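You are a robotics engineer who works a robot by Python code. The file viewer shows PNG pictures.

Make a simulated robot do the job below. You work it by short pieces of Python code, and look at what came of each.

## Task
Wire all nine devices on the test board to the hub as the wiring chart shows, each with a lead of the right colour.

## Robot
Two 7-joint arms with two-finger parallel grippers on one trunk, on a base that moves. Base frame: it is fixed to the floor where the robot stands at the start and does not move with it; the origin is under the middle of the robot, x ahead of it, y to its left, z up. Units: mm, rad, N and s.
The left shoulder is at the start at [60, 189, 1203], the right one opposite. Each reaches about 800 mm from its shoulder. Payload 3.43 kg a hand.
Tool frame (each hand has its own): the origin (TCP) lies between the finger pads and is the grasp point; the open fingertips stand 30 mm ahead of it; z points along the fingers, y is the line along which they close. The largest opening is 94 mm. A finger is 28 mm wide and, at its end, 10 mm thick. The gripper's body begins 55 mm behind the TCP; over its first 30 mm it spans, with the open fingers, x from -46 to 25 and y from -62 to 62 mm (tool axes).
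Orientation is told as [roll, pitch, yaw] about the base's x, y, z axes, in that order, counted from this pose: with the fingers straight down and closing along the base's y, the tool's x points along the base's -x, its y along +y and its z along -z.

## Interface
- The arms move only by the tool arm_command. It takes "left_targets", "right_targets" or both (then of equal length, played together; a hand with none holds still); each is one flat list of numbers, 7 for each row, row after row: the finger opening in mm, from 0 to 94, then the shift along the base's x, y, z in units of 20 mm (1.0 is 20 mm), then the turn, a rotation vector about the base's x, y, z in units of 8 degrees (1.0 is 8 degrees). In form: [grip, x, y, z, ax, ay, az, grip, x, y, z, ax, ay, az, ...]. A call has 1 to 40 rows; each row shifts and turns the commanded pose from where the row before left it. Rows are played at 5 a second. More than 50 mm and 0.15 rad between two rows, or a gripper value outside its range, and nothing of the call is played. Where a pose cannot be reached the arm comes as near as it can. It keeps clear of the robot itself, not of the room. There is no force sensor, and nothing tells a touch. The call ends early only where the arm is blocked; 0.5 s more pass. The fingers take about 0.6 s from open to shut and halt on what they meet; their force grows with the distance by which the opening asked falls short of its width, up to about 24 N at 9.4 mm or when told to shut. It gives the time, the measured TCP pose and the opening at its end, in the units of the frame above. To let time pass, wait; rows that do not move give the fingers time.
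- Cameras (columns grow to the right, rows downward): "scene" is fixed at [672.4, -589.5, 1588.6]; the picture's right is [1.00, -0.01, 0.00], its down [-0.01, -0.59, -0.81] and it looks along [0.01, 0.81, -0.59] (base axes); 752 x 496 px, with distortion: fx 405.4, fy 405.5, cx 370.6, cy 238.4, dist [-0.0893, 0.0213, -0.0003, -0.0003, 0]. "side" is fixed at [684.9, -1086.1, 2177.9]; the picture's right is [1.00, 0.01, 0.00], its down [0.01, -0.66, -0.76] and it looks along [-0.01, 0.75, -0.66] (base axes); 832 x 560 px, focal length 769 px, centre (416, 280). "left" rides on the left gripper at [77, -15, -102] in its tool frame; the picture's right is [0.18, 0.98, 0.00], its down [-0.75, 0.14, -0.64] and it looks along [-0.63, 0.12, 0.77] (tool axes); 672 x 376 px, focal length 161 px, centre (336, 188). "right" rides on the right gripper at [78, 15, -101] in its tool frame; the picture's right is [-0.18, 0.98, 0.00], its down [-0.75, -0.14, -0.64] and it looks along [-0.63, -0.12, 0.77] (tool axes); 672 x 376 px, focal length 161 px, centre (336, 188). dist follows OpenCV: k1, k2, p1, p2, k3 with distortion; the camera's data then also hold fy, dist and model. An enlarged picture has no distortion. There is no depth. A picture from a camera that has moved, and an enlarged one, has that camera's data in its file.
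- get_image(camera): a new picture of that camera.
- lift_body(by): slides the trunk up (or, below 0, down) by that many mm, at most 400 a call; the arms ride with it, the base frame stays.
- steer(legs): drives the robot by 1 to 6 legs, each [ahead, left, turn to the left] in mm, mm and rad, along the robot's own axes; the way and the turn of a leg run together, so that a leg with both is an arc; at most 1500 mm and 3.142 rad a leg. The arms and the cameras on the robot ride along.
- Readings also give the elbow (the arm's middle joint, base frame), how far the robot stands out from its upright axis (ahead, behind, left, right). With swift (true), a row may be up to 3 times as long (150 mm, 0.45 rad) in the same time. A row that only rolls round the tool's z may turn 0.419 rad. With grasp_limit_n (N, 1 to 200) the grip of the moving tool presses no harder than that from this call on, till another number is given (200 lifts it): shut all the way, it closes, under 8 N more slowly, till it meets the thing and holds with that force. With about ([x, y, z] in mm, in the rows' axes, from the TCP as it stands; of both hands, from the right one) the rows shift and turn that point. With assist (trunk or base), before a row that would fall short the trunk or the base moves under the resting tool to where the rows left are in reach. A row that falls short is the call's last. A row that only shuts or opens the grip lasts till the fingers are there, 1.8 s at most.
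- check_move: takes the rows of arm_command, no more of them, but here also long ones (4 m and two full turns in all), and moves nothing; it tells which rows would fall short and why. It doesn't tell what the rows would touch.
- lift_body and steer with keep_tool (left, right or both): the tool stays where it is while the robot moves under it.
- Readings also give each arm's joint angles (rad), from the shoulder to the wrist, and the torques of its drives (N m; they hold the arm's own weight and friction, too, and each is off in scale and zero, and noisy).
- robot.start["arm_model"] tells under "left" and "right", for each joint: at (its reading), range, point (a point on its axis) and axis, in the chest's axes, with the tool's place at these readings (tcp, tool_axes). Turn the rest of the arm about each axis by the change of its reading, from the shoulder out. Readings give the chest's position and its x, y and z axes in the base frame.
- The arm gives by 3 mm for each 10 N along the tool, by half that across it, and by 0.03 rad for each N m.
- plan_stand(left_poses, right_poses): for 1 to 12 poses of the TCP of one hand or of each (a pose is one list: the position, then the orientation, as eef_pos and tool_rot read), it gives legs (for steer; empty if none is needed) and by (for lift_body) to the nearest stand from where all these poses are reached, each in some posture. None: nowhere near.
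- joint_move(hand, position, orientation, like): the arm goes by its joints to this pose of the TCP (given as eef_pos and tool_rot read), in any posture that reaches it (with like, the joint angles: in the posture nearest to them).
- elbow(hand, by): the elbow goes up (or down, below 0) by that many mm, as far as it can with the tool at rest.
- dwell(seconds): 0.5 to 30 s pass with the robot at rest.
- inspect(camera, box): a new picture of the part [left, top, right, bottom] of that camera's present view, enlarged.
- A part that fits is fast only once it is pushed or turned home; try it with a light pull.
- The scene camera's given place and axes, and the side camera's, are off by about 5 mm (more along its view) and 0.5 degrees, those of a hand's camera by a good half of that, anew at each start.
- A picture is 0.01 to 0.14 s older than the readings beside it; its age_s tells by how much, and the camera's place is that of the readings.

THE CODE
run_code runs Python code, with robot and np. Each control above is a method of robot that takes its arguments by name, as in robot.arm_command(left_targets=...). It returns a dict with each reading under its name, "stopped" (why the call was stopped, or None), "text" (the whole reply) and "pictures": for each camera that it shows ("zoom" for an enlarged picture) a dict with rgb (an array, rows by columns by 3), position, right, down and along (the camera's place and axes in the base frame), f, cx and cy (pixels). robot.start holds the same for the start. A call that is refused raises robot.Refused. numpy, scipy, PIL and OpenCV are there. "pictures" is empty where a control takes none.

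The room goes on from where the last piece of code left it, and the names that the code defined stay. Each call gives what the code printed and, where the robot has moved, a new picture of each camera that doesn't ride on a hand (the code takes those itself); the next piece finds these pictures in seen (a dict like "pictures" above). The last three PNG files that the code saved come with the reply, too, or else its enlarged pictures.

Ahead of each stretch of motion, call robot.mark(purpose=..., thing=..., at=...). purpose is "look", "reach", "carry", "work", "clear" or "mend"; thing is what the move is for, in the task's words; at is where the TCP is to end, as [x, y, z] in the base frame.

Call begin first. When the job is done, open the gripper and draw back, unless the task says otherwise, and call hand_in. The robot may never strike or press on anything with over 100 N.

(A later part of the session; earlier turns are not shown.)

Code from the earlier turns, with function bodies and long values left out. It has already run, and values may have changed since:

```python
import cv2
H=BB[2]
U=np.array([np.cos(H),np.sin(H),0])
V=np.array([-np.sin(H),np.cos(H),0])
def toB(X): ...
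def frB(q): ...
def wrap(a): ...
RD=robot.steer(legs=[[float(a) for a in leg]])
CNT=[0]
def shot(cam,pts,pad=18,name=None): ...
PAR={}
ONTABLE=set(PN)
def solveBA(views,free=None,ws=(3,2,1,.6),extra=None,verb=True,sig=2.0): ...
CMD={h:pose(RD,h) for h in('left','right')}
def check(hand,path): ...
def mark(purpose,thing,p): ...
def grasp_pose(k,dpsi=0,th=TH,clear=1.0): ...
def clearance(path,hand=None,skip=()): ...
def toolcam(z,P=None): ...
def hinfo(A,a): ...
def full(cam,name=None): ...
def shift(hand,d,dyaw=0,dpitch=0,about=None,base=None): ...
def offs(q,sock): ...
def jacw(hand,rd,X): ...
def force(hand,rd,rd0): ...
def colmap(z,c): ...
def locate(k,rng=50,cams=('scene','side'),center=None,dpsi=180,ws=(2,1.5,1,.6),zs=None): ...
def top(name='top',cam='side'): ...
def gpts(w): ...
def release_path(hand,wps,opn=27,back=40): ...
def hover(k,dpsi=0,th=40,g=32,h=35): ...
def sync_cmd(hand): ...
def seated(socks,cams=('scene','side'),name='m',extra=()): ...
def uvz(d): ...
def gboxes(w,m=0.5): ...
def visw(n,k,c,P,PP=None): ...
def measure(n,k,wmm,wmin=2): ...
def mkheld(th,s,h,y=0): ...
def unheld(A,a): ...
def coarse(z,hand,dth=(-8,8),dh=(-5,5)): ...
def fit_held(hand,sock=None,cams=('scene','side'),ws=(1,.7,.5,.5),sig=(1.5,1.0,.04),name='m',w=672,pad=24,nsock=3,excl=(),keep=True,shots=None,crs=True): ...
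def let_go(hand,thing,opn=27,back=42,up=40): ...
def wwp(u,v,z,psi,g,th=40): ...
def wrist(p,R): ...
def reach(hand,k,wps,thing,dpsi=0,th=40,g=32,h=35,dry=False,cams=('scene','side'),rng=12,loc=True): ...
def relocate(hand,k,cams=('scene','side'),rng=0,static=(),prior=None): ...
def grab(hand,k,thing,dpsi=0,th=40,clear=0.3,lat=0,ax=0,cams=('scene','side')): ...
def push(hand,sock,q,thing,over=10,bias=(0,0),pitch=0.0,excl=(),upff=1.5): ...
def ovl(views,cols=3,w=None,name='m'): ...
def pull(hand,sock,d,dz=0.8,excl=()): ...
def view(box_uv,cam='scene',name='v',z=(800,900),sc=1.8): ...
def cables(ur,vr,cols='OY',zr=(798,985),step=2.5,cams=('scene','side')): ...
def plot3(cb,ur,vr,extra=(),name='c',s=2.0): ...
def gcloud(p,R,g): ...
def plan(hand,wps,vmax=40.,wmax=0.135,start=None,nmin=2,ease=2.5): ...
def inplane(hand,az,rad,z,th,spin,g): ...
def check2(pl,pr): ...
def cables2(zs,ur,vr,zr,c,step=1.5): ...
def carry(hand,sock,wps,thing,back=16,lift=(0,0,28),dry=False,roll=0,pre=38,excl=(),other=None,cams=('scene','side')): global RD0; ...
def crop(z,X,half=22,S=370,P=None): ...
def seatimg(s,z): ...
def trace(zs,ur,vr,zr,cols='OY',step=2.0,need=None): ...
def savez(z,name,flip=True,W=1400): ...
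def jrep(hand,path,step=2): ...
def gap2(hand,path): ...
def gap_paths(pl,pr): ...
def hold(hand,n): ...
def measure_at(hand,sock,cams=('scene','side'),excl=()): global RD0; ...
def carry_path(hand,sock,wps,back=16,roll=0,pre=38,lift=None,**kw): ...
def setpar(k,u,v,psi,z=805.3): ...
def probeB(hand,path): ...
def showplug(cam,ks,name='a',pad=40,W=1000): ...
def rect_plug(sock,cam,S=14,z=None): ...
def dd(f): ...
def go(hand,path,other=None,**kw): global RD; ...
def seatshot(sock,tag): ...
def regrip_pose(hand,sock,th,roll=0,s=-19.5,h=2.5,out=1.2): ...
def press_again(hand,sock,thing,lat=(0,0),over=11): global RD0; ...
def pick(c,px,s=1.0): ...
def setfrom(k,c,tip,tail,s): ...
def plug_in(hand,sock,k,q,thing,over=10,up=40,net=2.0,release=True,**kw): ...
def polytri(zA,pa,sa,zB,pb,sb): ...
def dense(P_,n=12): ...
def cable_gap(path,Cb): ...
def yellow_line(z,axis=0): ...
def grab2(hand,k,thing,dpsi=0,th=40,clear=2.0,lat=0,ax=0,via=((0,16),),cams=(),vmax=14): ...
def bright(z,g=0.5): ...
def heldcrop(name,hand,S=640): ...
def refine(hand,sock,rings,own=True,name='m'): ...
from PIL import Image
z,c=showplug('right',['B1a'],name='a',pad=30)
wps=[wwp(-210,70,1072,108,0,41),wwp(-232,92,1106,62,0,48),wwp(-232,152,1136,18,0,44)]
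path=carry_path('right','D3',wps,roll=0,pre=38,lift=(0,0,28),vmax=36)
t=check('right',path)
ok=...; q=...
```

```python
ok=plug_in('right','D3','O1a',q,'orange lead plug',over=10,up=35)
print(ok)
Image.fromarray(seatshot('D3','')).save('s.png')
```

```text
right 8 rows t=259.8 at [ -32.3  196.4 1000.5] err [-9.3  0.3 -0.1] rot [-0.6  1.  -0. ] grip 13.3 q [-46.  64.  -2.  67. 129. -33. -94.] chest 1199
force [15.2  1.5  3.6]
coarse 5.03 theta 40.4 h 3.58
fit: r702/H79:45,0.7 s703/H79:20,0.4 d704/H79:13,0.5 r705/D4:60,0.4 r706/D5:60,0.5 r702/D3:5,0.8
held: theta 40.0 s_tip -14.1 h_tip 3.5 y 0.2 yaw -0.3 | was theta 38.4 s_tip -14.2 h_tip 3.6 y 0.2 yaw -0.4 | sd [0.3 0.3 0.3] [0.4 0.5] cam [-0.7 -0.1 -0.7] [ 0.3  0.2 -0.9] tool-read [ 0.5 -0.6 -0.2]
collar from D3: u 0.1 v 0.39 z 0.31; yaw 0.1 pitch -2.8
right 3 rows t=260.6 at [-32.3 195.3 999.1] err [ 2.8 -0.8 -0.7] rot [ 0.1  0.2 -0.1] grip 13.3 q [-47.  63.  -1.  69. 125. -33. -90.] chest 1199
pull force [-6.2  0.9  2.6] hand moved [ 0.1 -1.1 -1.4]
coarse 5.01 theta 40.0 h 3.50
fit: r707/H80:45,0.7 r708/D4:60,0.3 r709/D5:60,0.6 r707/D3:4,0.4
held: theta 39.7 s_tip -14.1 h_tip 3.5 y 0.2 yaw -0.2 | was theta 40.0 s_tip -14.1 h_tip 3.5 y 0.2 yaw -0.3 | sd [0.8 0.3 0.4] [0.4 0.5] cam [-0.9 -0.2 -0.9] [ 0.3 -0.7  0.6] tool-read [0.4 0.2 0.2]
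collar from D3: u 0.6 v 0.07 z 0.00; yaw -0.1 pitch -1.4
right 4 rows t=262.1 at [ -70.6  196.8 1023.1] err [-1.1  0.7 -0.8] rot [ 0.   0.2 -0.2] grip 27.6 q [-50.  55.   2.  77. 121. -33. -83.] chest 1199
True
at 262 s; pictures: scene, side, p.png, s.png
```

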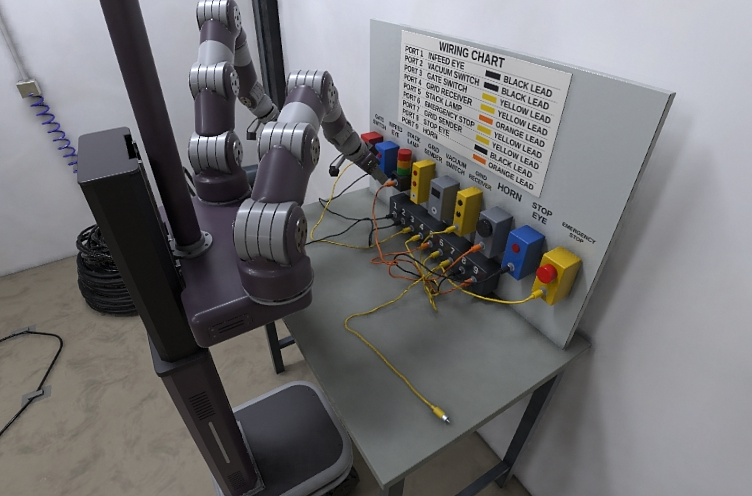

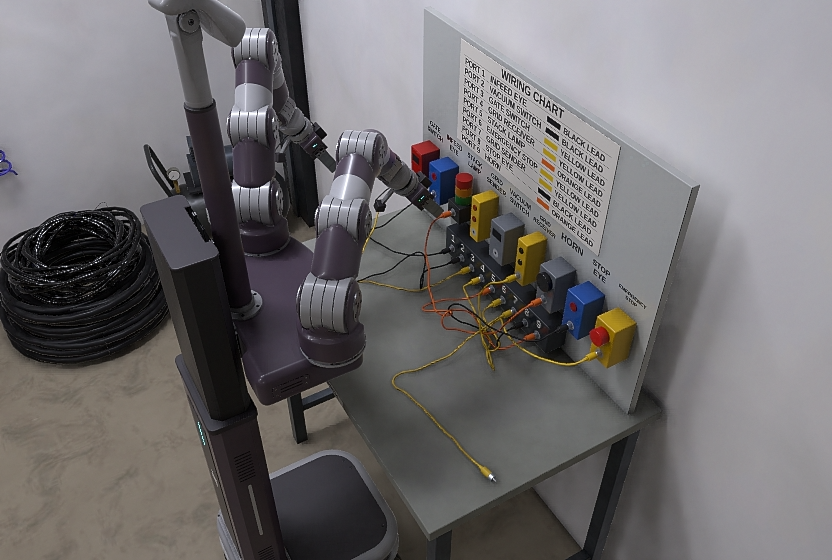

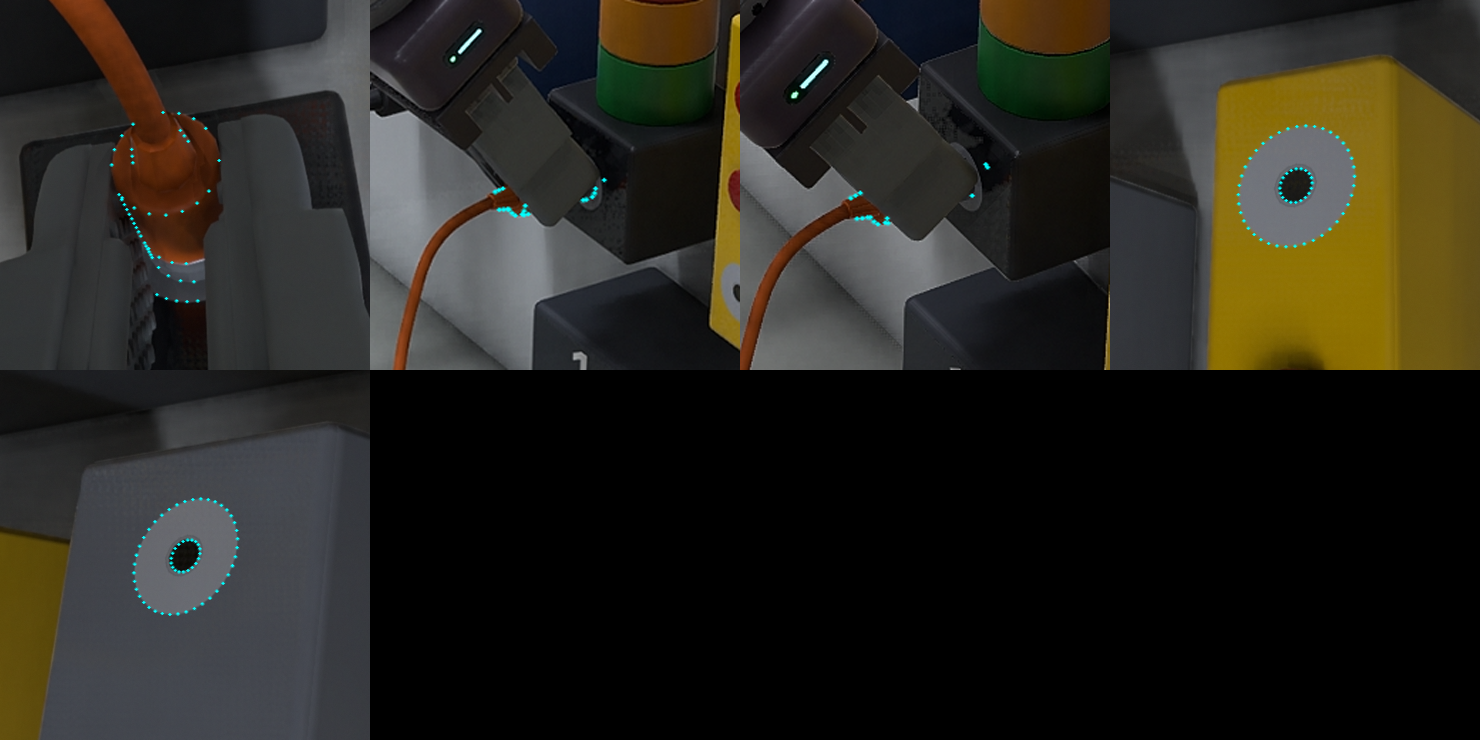

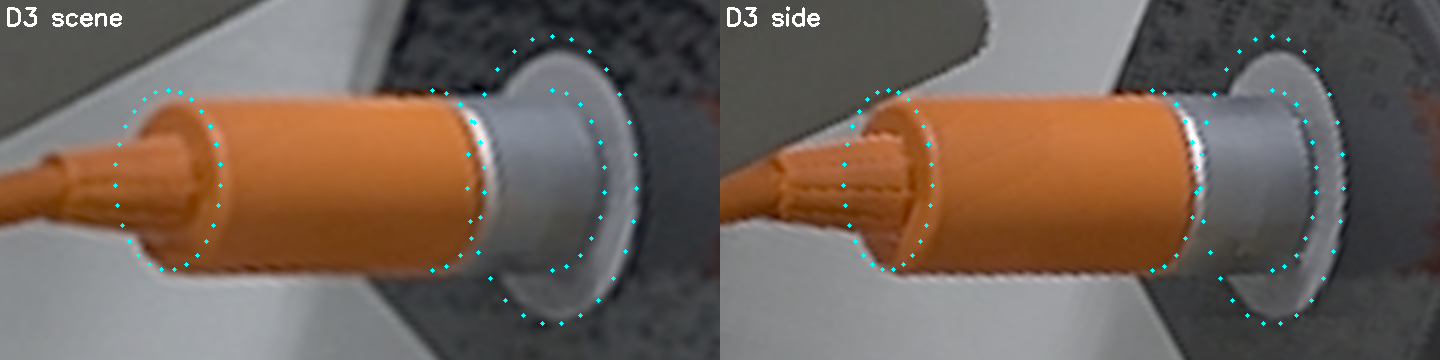

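```python
q0=PAR['B1a'].copy()
kk='B1a_%d'%CNT[0]; PAR[kk]=q0.copy(); ONTABLE.add(kk)
solveBA([(z['name'],kk)],free=[kk],ws=(8,5,3,2,1),verb=2)
print(toB(PAR[kk][:3]),np.degrees(wrap(PAR[kk][3]-H)),'was',toB(q0[:3]))
ovl([(z['name'],kk)],name='m')
print(toB(RD['chest position']))
```

```text
fit: r696/B1a_611:75,0.6
[-410.   272.7  805.2] 170.15238621110336 was [-410.8  276.9  805.3]
[-581.2    1.8 1198.7]
at 262 s; pictures: m.png
```

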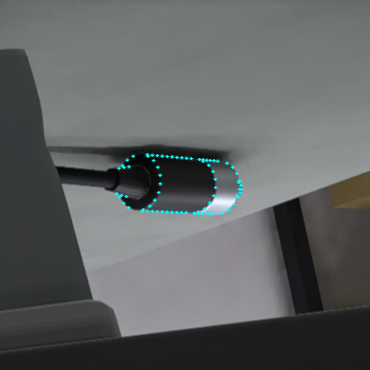

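```python
setpar('B1a',-410.3,274.5,170.1)
hv=hover('B1a',0,38,32,35); print(toB(hv[0]),wrist(*hv[:2]), wrist(*CMD['right']))
wps=[wwp(-245,160,1160,18,30,45),wwp(-255,135,1125,65,32,50),wwp(-245,175,1105,125,32,42),wwp(-258,232,1078,162,32,38),hv]
path=plan('right',wps)
print(len(path)); print(check('right',path)); print(probeB('right',path)); print(clearance(path,'right')); print(gap2('right',path)); jrep('right',path,2)
zA=view(((-380,10),(-80,480)),'scene','v',z=(800,980),sc=1.8)
full('right','f')
full('left','l');
```

```text
[-376.8  268.7  866.1] [-253.  247. 1028.] [-197.  195. 1185.]
25
every row is in reach
['ok', 'ok']
finger-plugD3 22@0; body-trunk 33@20; finger-table 36@24; finger-dev3 39@0; finger-trunk 56@20; of 25
(131, 10)
0 tcp [ -73.  196. 1023.] wr [-202.  192. 1182.] cam [-197.  207. 1054.] [-50.  42.  31.  57. 125. -35. -89.]
2 tcp [ -97.  202. 1017.] wr [-236.  169. 1165.] cam [-224.  187. 1038.] [-51.  34.  38.  65. 100. -26. -72.]
4 tcp [-126.  218. 1010.] wr [-257.  147. 1151.] cam [-245.  171. 1024.] [-52.  33.  36.  77.  59. -20. -41.]
6 tcp [-151.  249. 1004.] wr [-263.  142. 1139.] cam [-254.  171. 1013.] [-52.  33.  39.  76.  21. -18. -14.]
8 tcp [-177.  273.  996.] wr [-258.  139. 1128.] cam [-256.  171. 1003.] [-51.  33.  43.  73. -19. -19.  13.]
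10 tcp [-209.  280.  988.] wr [-250.  130. 1121.] cam [-257.  161.  995.] [-49.  35.  39.  75. -49. -25.  30.]
12 tcp [-245.  284.  978.] wr [-245.  132. 1116.] cam [-260.  156.  990.] [-49.  37.  38.  75. -73. -30.  40.]
14 tcp [-282.  286.  968.] wr [-244.  146. 1113.] cam [-263.  160.  985.] [-50.  39.  38.  71. -93. -35.  48.]
16 tcp [-315.  287.  956.] wr [-245.  167. 1107.] cam [-265.  171.  979.] [ -52.   40.   43.   61. -110.  -42.   54.]
18 tcp [-343.  285.  945.] wr [-248.  191. 1101.] cam [-264.  187.  972.] [ -54.   49.   30.   65. -120.  -48.   51.]
20 tcp [-369.  277.  933.] wr [-257.  214. 1093.] cam [-268.  203.  965.] [ -56.   53.   28.   61. -130.  -54.   49.]
22 tcp [-378.  270.  898.] wr [-255.  239. 1060.] cam [-262.  225.  931.] [ -58.   64.   21.   54. -138.  -61.   44.]
24 tcp [-377.  269.  866.] wr [-253.  247. 1028.] cam [-258.  233.  899.] [ -58.   74.   15.   52. -140.  -63.   42.]
24 tcp [-377.  269.  866.] wr [-253.  247. 1028.] cam [-258.  233.  899.] [ -58.   74.   15.   52. -140.  -63.   42.]
at 262 s; pictures: scene, side, v.png, f.png, l.png
```

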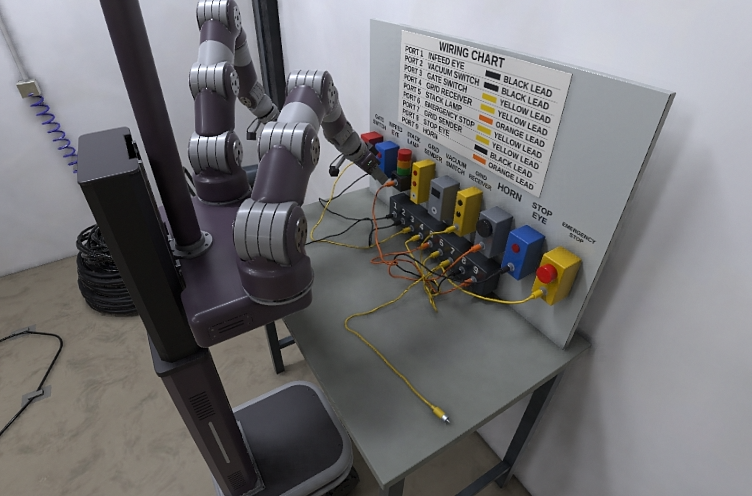

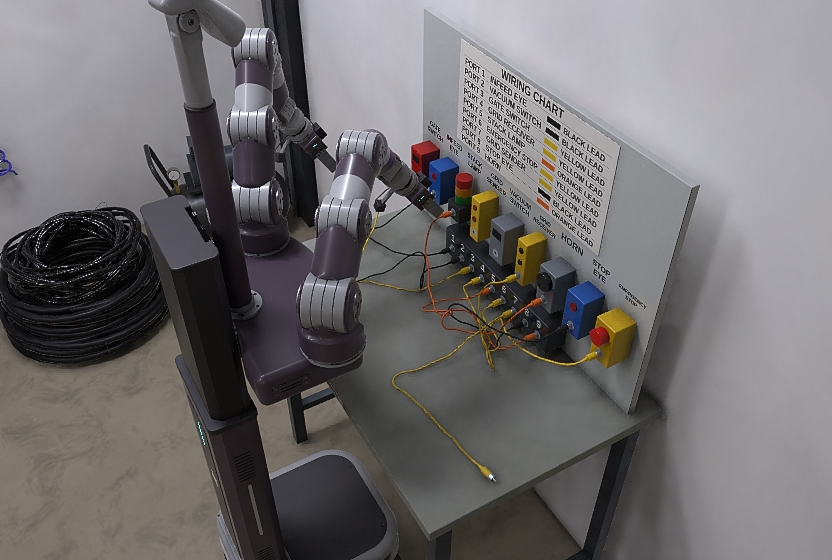

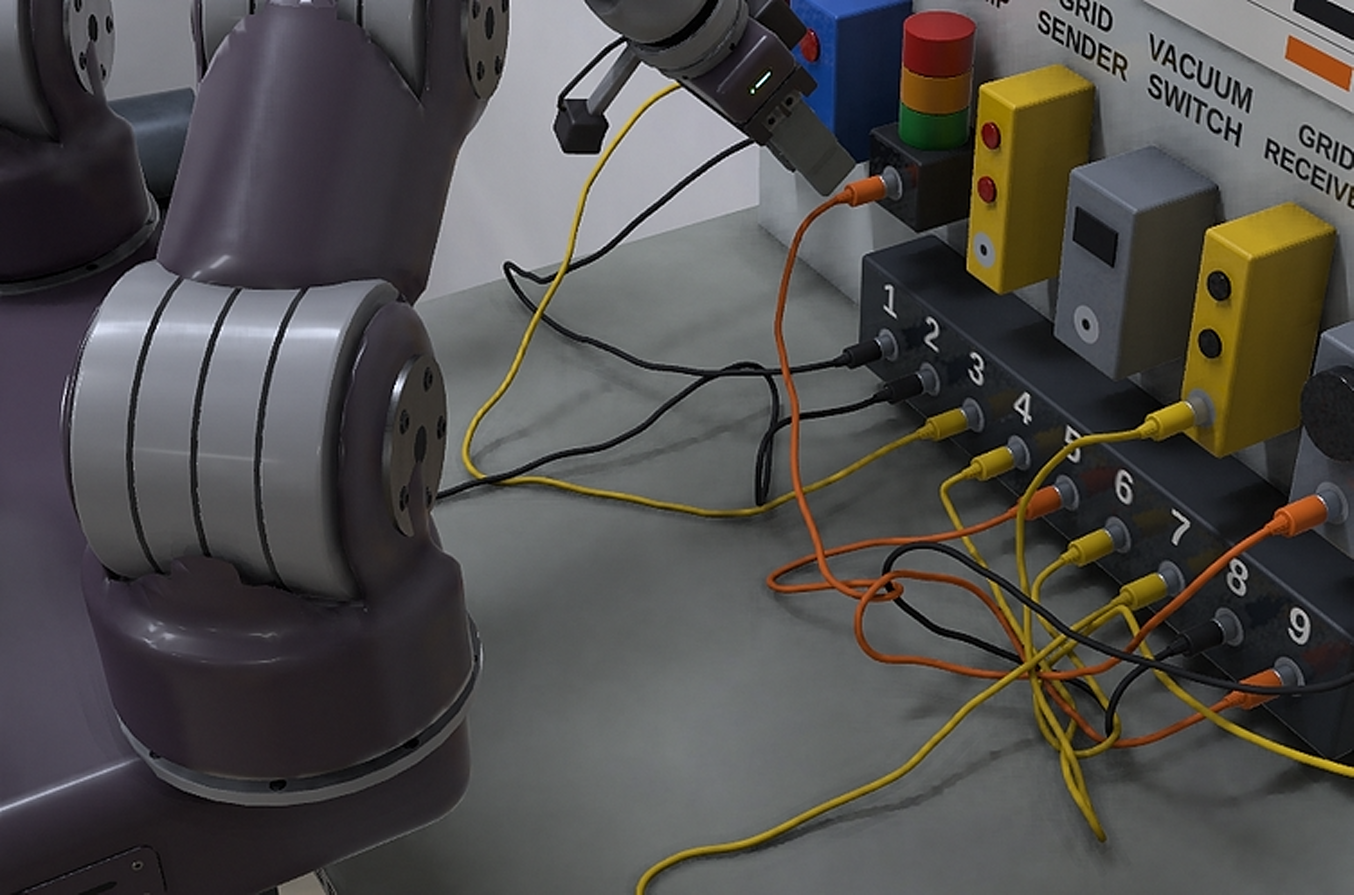

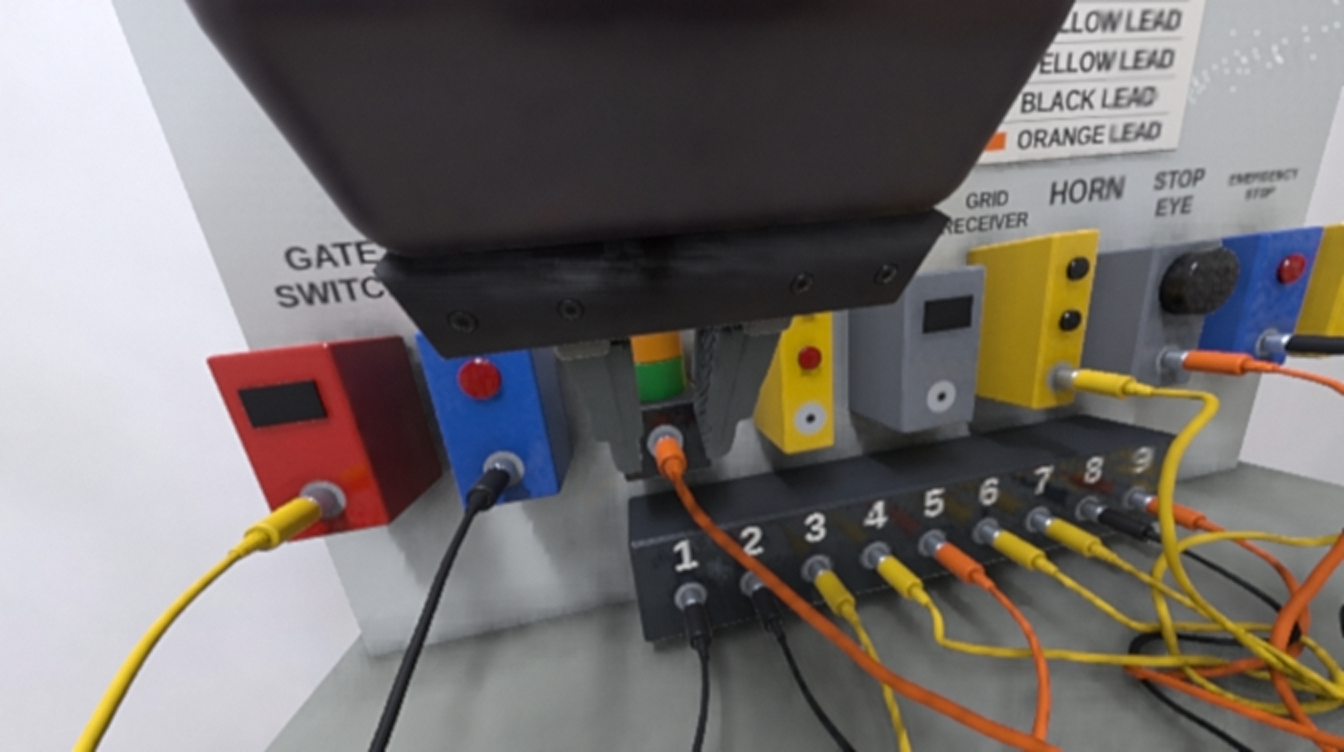

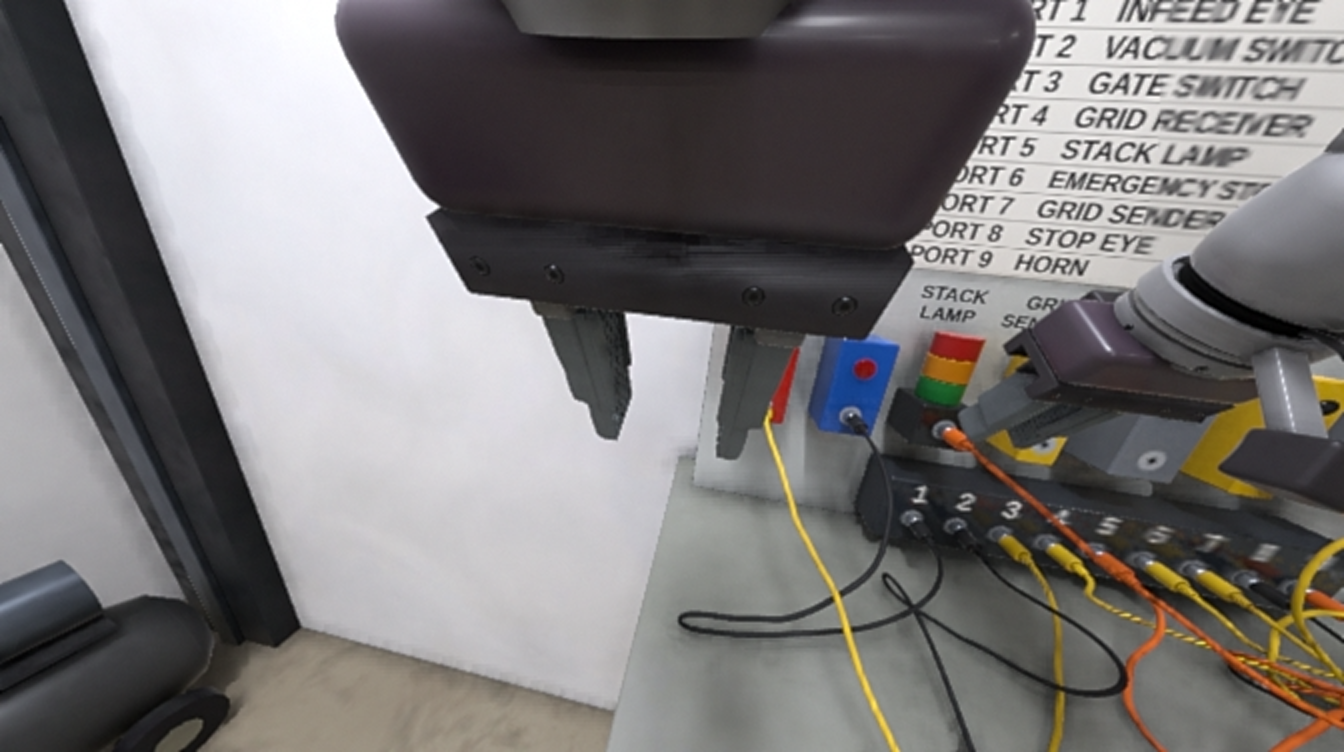

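```python
r=robot.inspect(camera='left',box=[672-510,376-345,672-410,376-270])
im=r['pictures']['zoom']['rgb'][::-1,::-1]
g=(255*(im/255.)**0.55).astype(np.uint8)
Image.fromarray(cv2.resize(g,None,fx=1.5,fy=1.5,interpolation=cv2.INTER_CUBIC)).save('a.png')
zz=shot('scene',frB(np.array([[-150,200,830],[-60,260,880],[-130,130,800]])),pad=20)
g=(255*(zz['rgb']/255.)**0.55).astype(np.uint8)
Image.fromarray(cv2.resize(g,None,fx=1.5,fy=1.5,interpolation=cv2.INTER_CUBIC)).save('b.png')
```

```text
at 262 s; pictures: a.png, b.png
```

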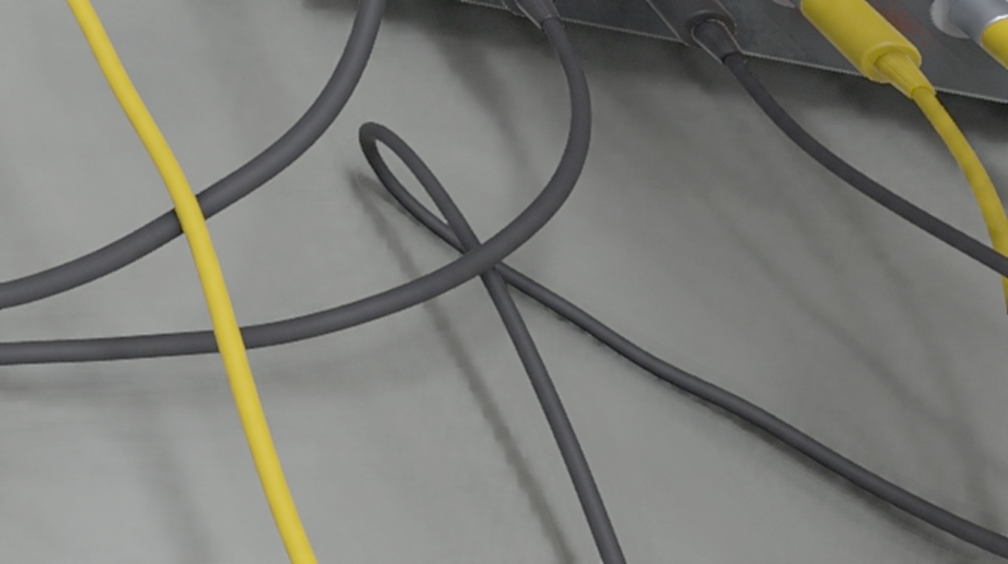

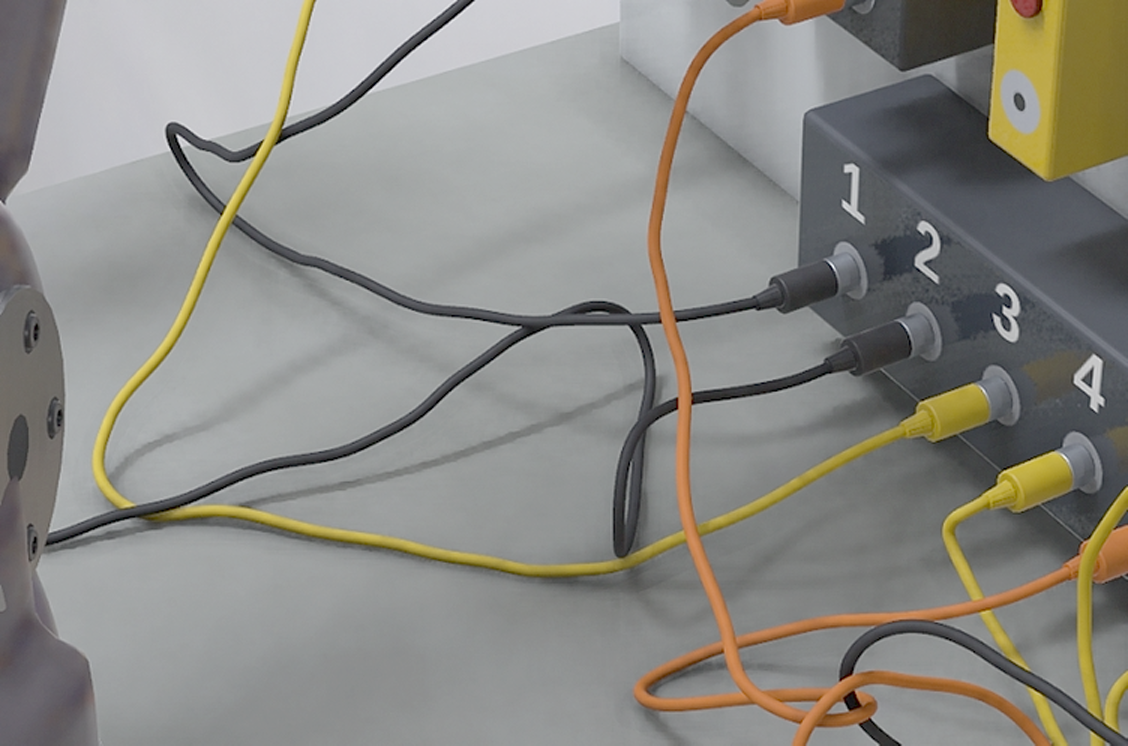

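```python
wps=[wwp(-245,160,1162,18,30,45),wwp(-255,135,1125,65,32,50),wwp(-243,172,1100,125,32,42),wwp(-250,230,1068,162,32,38),hv]
path=plan('right',wps)
t=check('right',path); print(t, clearance(path,'right'))
if 'every row' in t:
    mark('reach','black lead plug',grasp_pose('B1a',0,np.radians(38))[0])
    ok=go('right',path)
    if ok:
        relocate('right','B1a',cams=())
        full('right','f')
```

```text
every row is in reach finger-plugD3 22@0; finger-table 36@24; finger-dev3 39@0; body-trunk 47@21; finger-dev2 58@0; of 25
right 25 rows t=267.6 at [-376.9  268.   866.7] err [-0.  -0.7  0.6] rot [-0.  -0.1 -0. ] grip 32.0 q [ -58.   75.   11.   56. -139.  -62.   41.] chest 1199
fit: r714/B1a_614:24,1.1
 -> B1a [-410.   275.5  805.7] [169.7   0.9] vs before [0.3 1.  0.4] cam [-0.1 -0.1 -0.2] track [-0.3 -0.7  0.5]
at 268 s; pictures: scene, side, m.png, f.png
```

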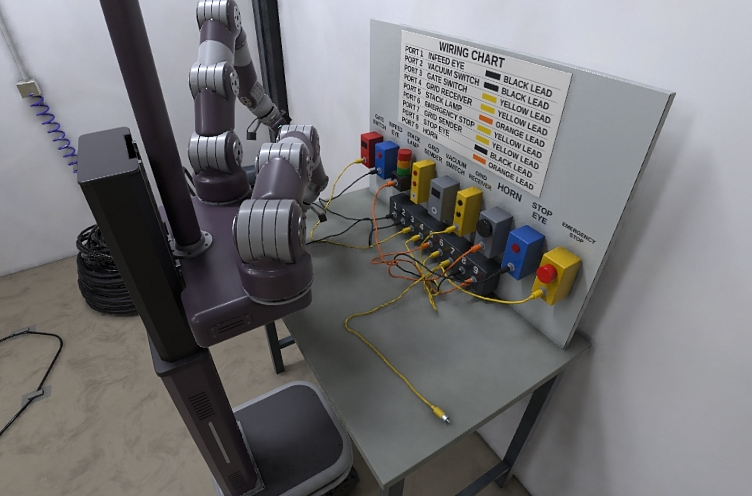

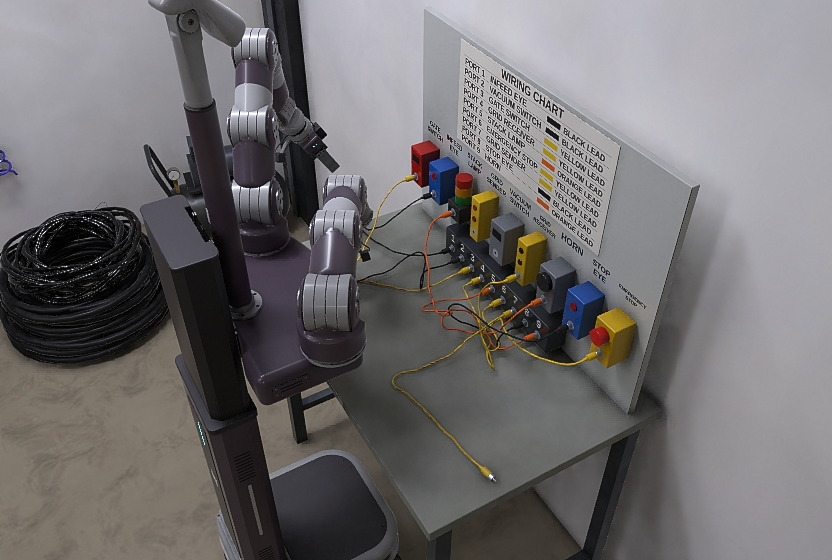

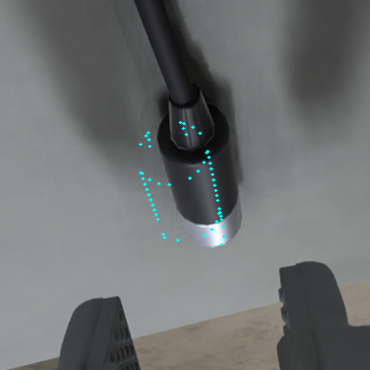

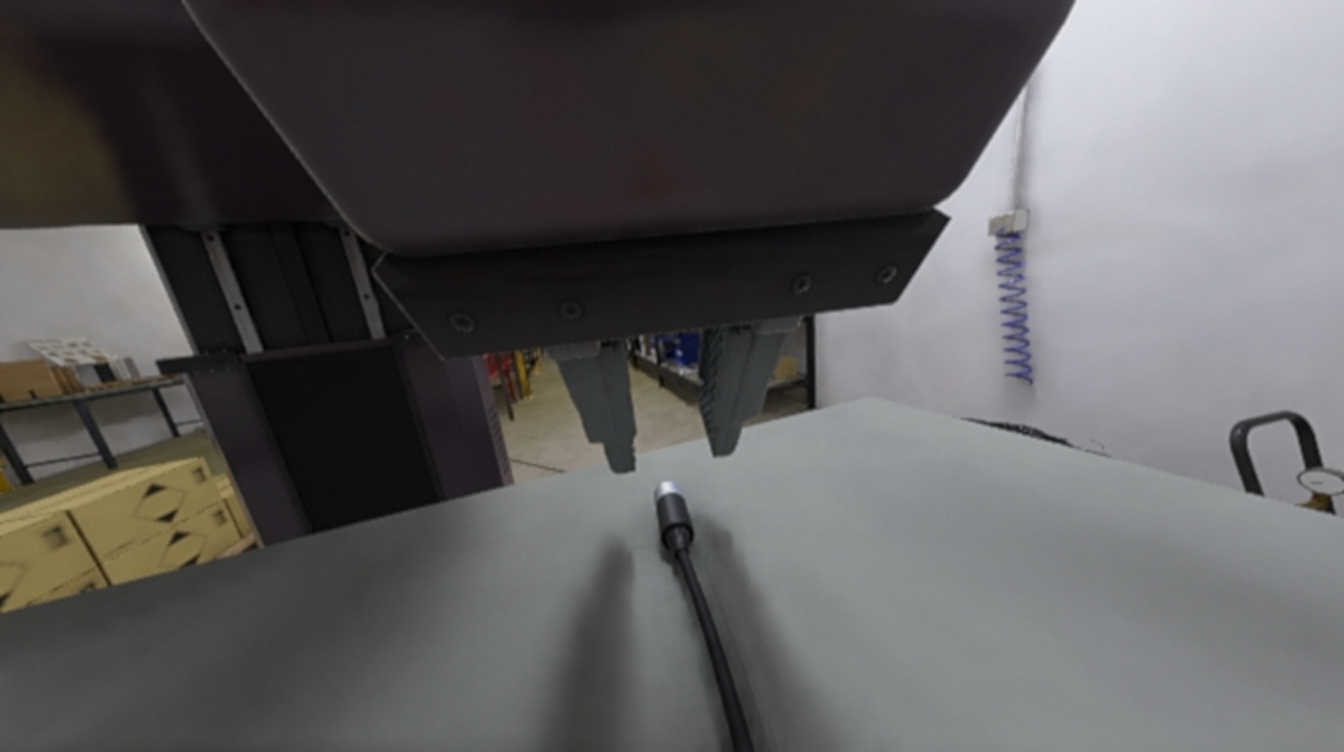

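```python
z,c=showplug('right',['B1a'],name='a',pad=15,W=1000)
print(z['rgb'].shape)
best=[]
q0=PAR['B1a'].copy()
for du in (0,5,10):
  for dv in (-7,-4):
    kk='B1a_t%d_%d'%(du,dv); PAR[kk]=q0.copy(); PAR[kk][:3]+=du*U+dv*V; ONTABLE.add(kk)
    solveBA([(z['name'],kk)],free=[kk],ws=(4,3,2,1,0.6),verb=2)
    print(du,dv,toB(PAR[kk][:3]),np.degrees([wrap(PAR[kk][3]-H),PAR[kk][4]]))
```

```text
(376, 672, 3)
fit: r715/B1a_t0_-7:64,0.8
0 -7 [-406.1  269.5  805.2] [169.4  -0.4]
fit: r715/B1a_t0_-4:64,0.8
0 -4 [-406.1  269.5  805.2] [169.4  -0.4]
fit: r715/B1a_t5_-7:64,0.8
5 -7 [-406.1  269.5  805.2] [169.4  -0.4]
fit: r715/B1a_t5_-4:64,0.8
5 -4 [-406.1  269.5  805.2] [169.4  -0.4]
fit: r715/B1a_t10_-7:52,1.5
10 -7 [-401.2  268.7  805.2] [168.9  -0. ]
fit: r715/B1a_t10_-4:50,0.9
10 -4 [-396.   267.6  805.2] [170.7  -5.9]
at 268 s; pictures: a.png
```

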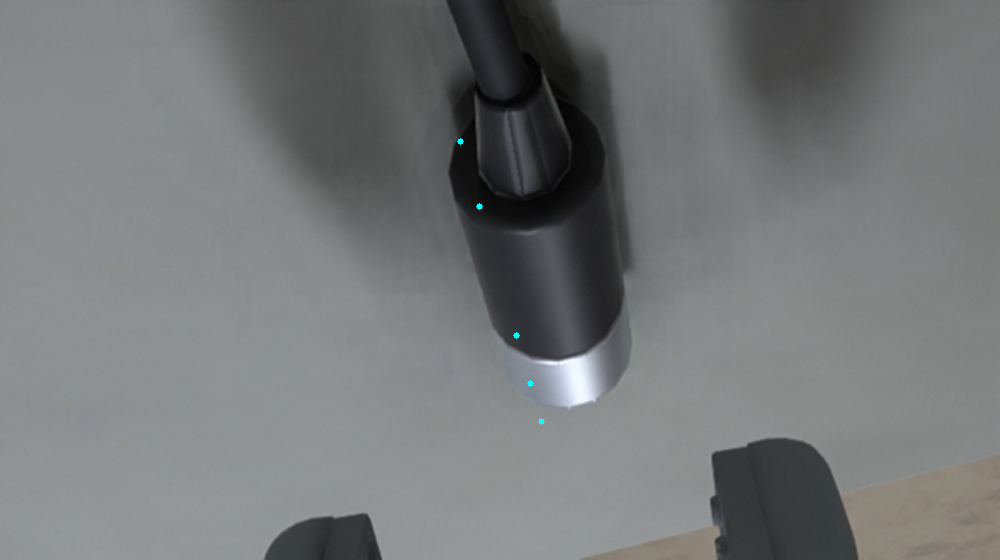

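```python
setpar('B1a',-406.1,269.5,169.4)
relocate('right','B1a',cams=())
pg,Rg=grasp_pose('B1a',0,np.radians(38),2.0)
print(check('right',[(pg,Rg,32)]))
```

```text
fit: r716/B1a_616:66,0.5
 -> B1a [-406.7  269.7  805. ] [169.5  -0.3] vs before [-0.6  0.2 -0.3] cam [-0.   0.3 -0.3] track [-0.3 -0.7  0.9]
every row is in reach
at 268 s; pictures: scene, side, m.png
```

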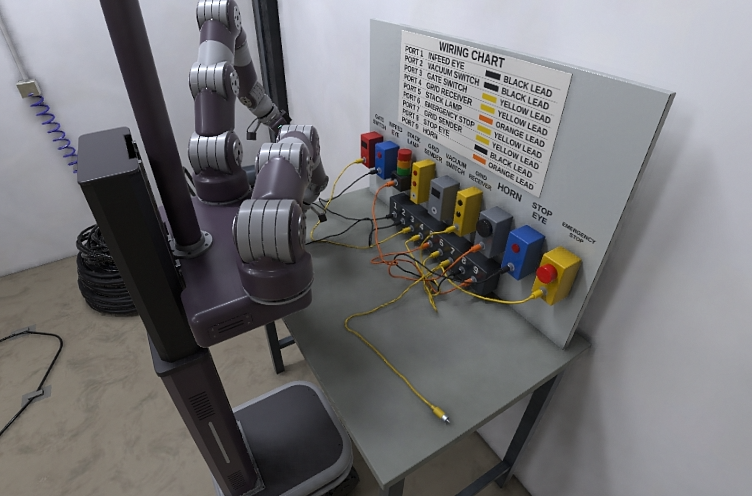

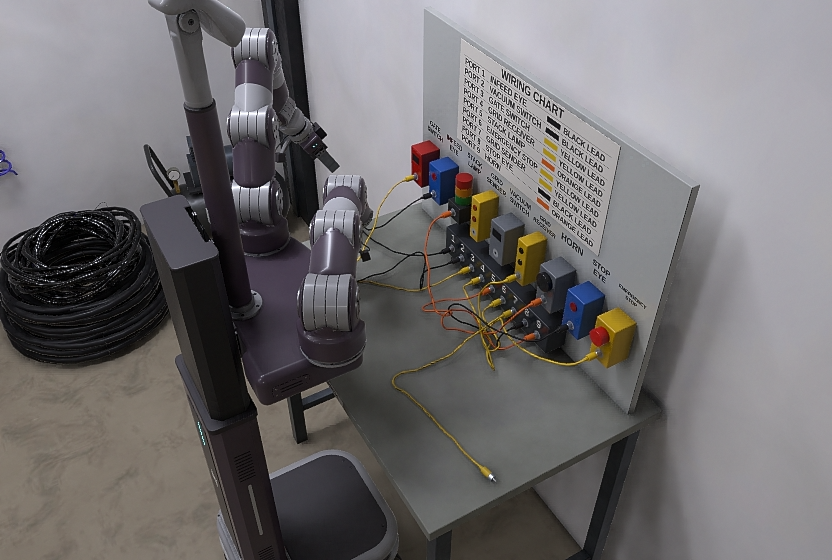

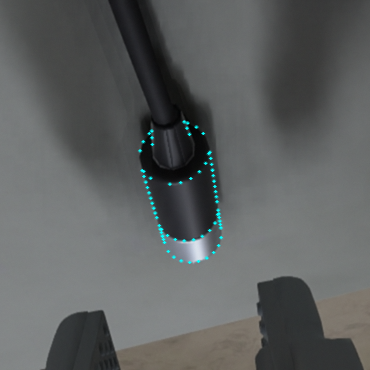

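```python
ok=grab('right','B1a','black lead plug',0,39,2.0,ax=-1.5,cams=())
print(ok)
full('right','f');
```

```text
right 5 rows t=269.2 at [-371.3  265.6  831.6] err [-0.2  1.8  0.5] rot [0.  0.1 0. ] grip 13.7 q [ -57.   82.    9.   50. -139.  -63.   40.] chest 1199
coarse 5.55 theta 38.5 h 3.60
fit: r718/H81:43,0.5
held: theta 38.8 s_tip -17.2 h_tip 3.5 y 0.3 yaw -0.1 | was theta 39.5 s_tip -16.9 h_tip 3.4 y 0.0 yaw 0.0 | sd [0.9 0.8 0.8] [0.4 0.5] cam [ 0.6 -0.   0.2] [0.  0.3 0. ] tool-read [ 0.3  0.5 -0. ]
True
at 269 s; pictures: scene, side, g.png, f.png
```

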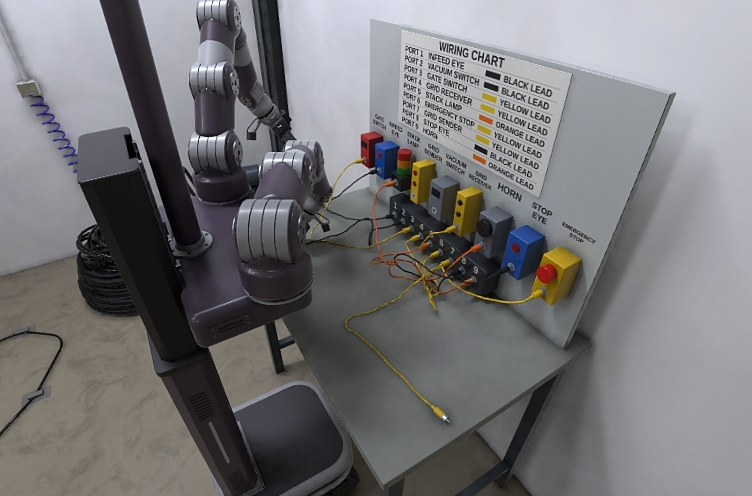

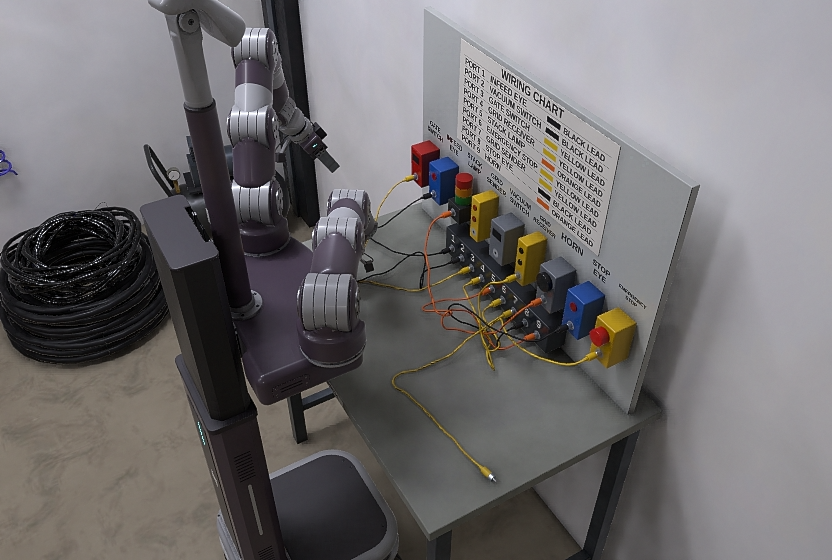

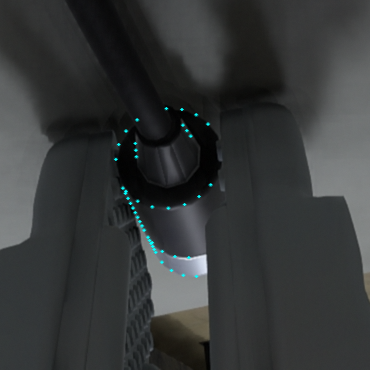

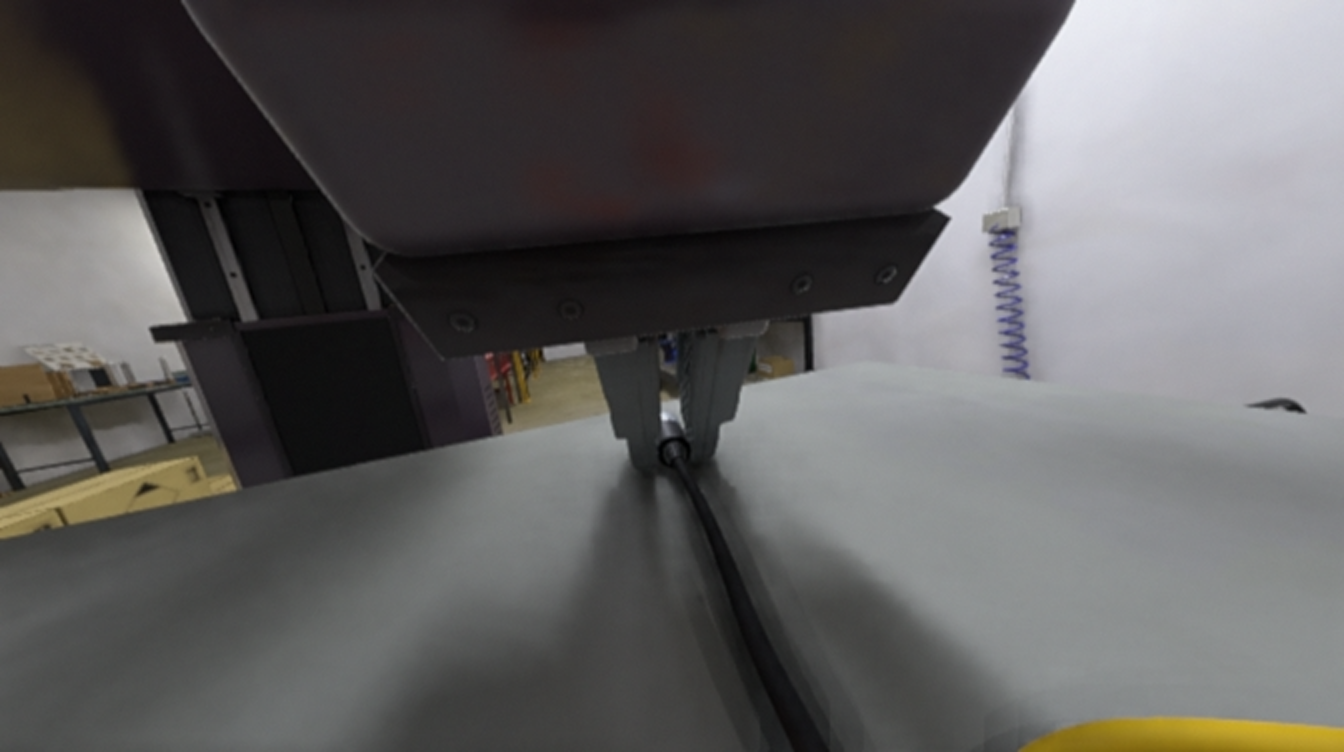

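```python
wps=[wwp(-243,200,1072,150,0,40),wwp(-252,105,1105,98,0,44),wwp(-262,35,1122,45,0,50),wwp(-248,6,1140,10,0,46)]
path=carry_path('right','D5',wps,roll=0,pre=38,lift=(0,0,28),vmax=38)
print(len(path)); print(check('right',path)); print(probeB('right',path)); print(clearance(path,'right')); print(gap2('right',path)); jrep('right',path,2)
```

```text
27
every row is in reach
['ok', 'ok']
finger-table 8@0; finger-dev5 19@26; body-table 47@0; finger-dev6 52@26; finger-dev4 52@26; of 27
(149, 1)
0 tcp [-371.  264.  838.] wr [-244.  241.  998.] cam [-252.  227.  869.] [ -57.   79.   16.   45. -140.  -64.   41.]
2 tcp [-367.  265.  890.] wr [-243.  227. 1048.] cam [-253.  214.  920.] [ -56.   67.   18.   57. -136.  -60.   43.]
4 tcp [-355.  266.  918.] wr [-243.  196. 1074.] cam [-257.  187.  946.] [ -54.   57.   23.   66. -126.  -52.   44.]
6 tcp [-335.  263.  934.] wr [-243.  165. 1088.] cam [-261.  161.  960.] [ -52.   46.   34.   67. -116.  -46.   46.]
8 tcp [-310.  257.  945.] wr [-245.  136. 1096.] cam [-264.  139.  968.] [ -49.   39.   42.   69. -104.  -40.   46.]
10 tcp [-281.  249.  954.] wr [-250.  112. 1103.] cam [-268.  123.  975.] [-48.  36.  40.  78. -86. -35.  39.]
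12 tcp [-251.  236.  965.] wr [-256.   91. 1109.] cam [-270.  110.  982.] [-46.  35.  36.  87. -64. -32.  28.]
14 tcp [-214.  211.  975.] wr [-258.   67. 1114.] cam [-265.   94.  988.] [-44.  31.  39.  90. -44. -31.  19.]
16 tcp [-178.  178.  985.] wr [-260.   46. 1118.] cam [-258.   78.  993.] [-42.  33.  32.  99. -23. -34.   8.]
18 tcp [-148.  142.  991.] wr [-262.   34. 1123.] cam [-251.   65.  997.] [-40.  28.  37.  99.  -4. -34.   1.]
20 tcp [-129.   95.  994.] wr [-265.   22. 1129.] cam [-248.   48. 1003.] [-39.  29.  33. 104.  14. -36.  -4.]
22 tcp [-109.   43.  997.] wr [-254.    8. 1137.] cam [-236.   28. 1011.] [-36.  26.  36. 103.  32. -33. -11.]
24 tcp [-81.   1. 999.] wr [-211.   -0. 1158.] cam [-205.   15. 1029.] [-31.  25.  36.  95.  60. -22. -33.]
26 tcp [-52.  -0. 999.] wr [-180.   -1. 1159.] cam [-176.   14. 1030.] [-29.  29.  34.  90.  68. -19. -44.]
26 tcp [-52.  -0. 999.] wr [-180.   -1. 1159.] cam [-176.   14. 1030.] [-29.  29.  34.  90.  68. -19. -44.]
at 269 s; pictures: scene, side
```

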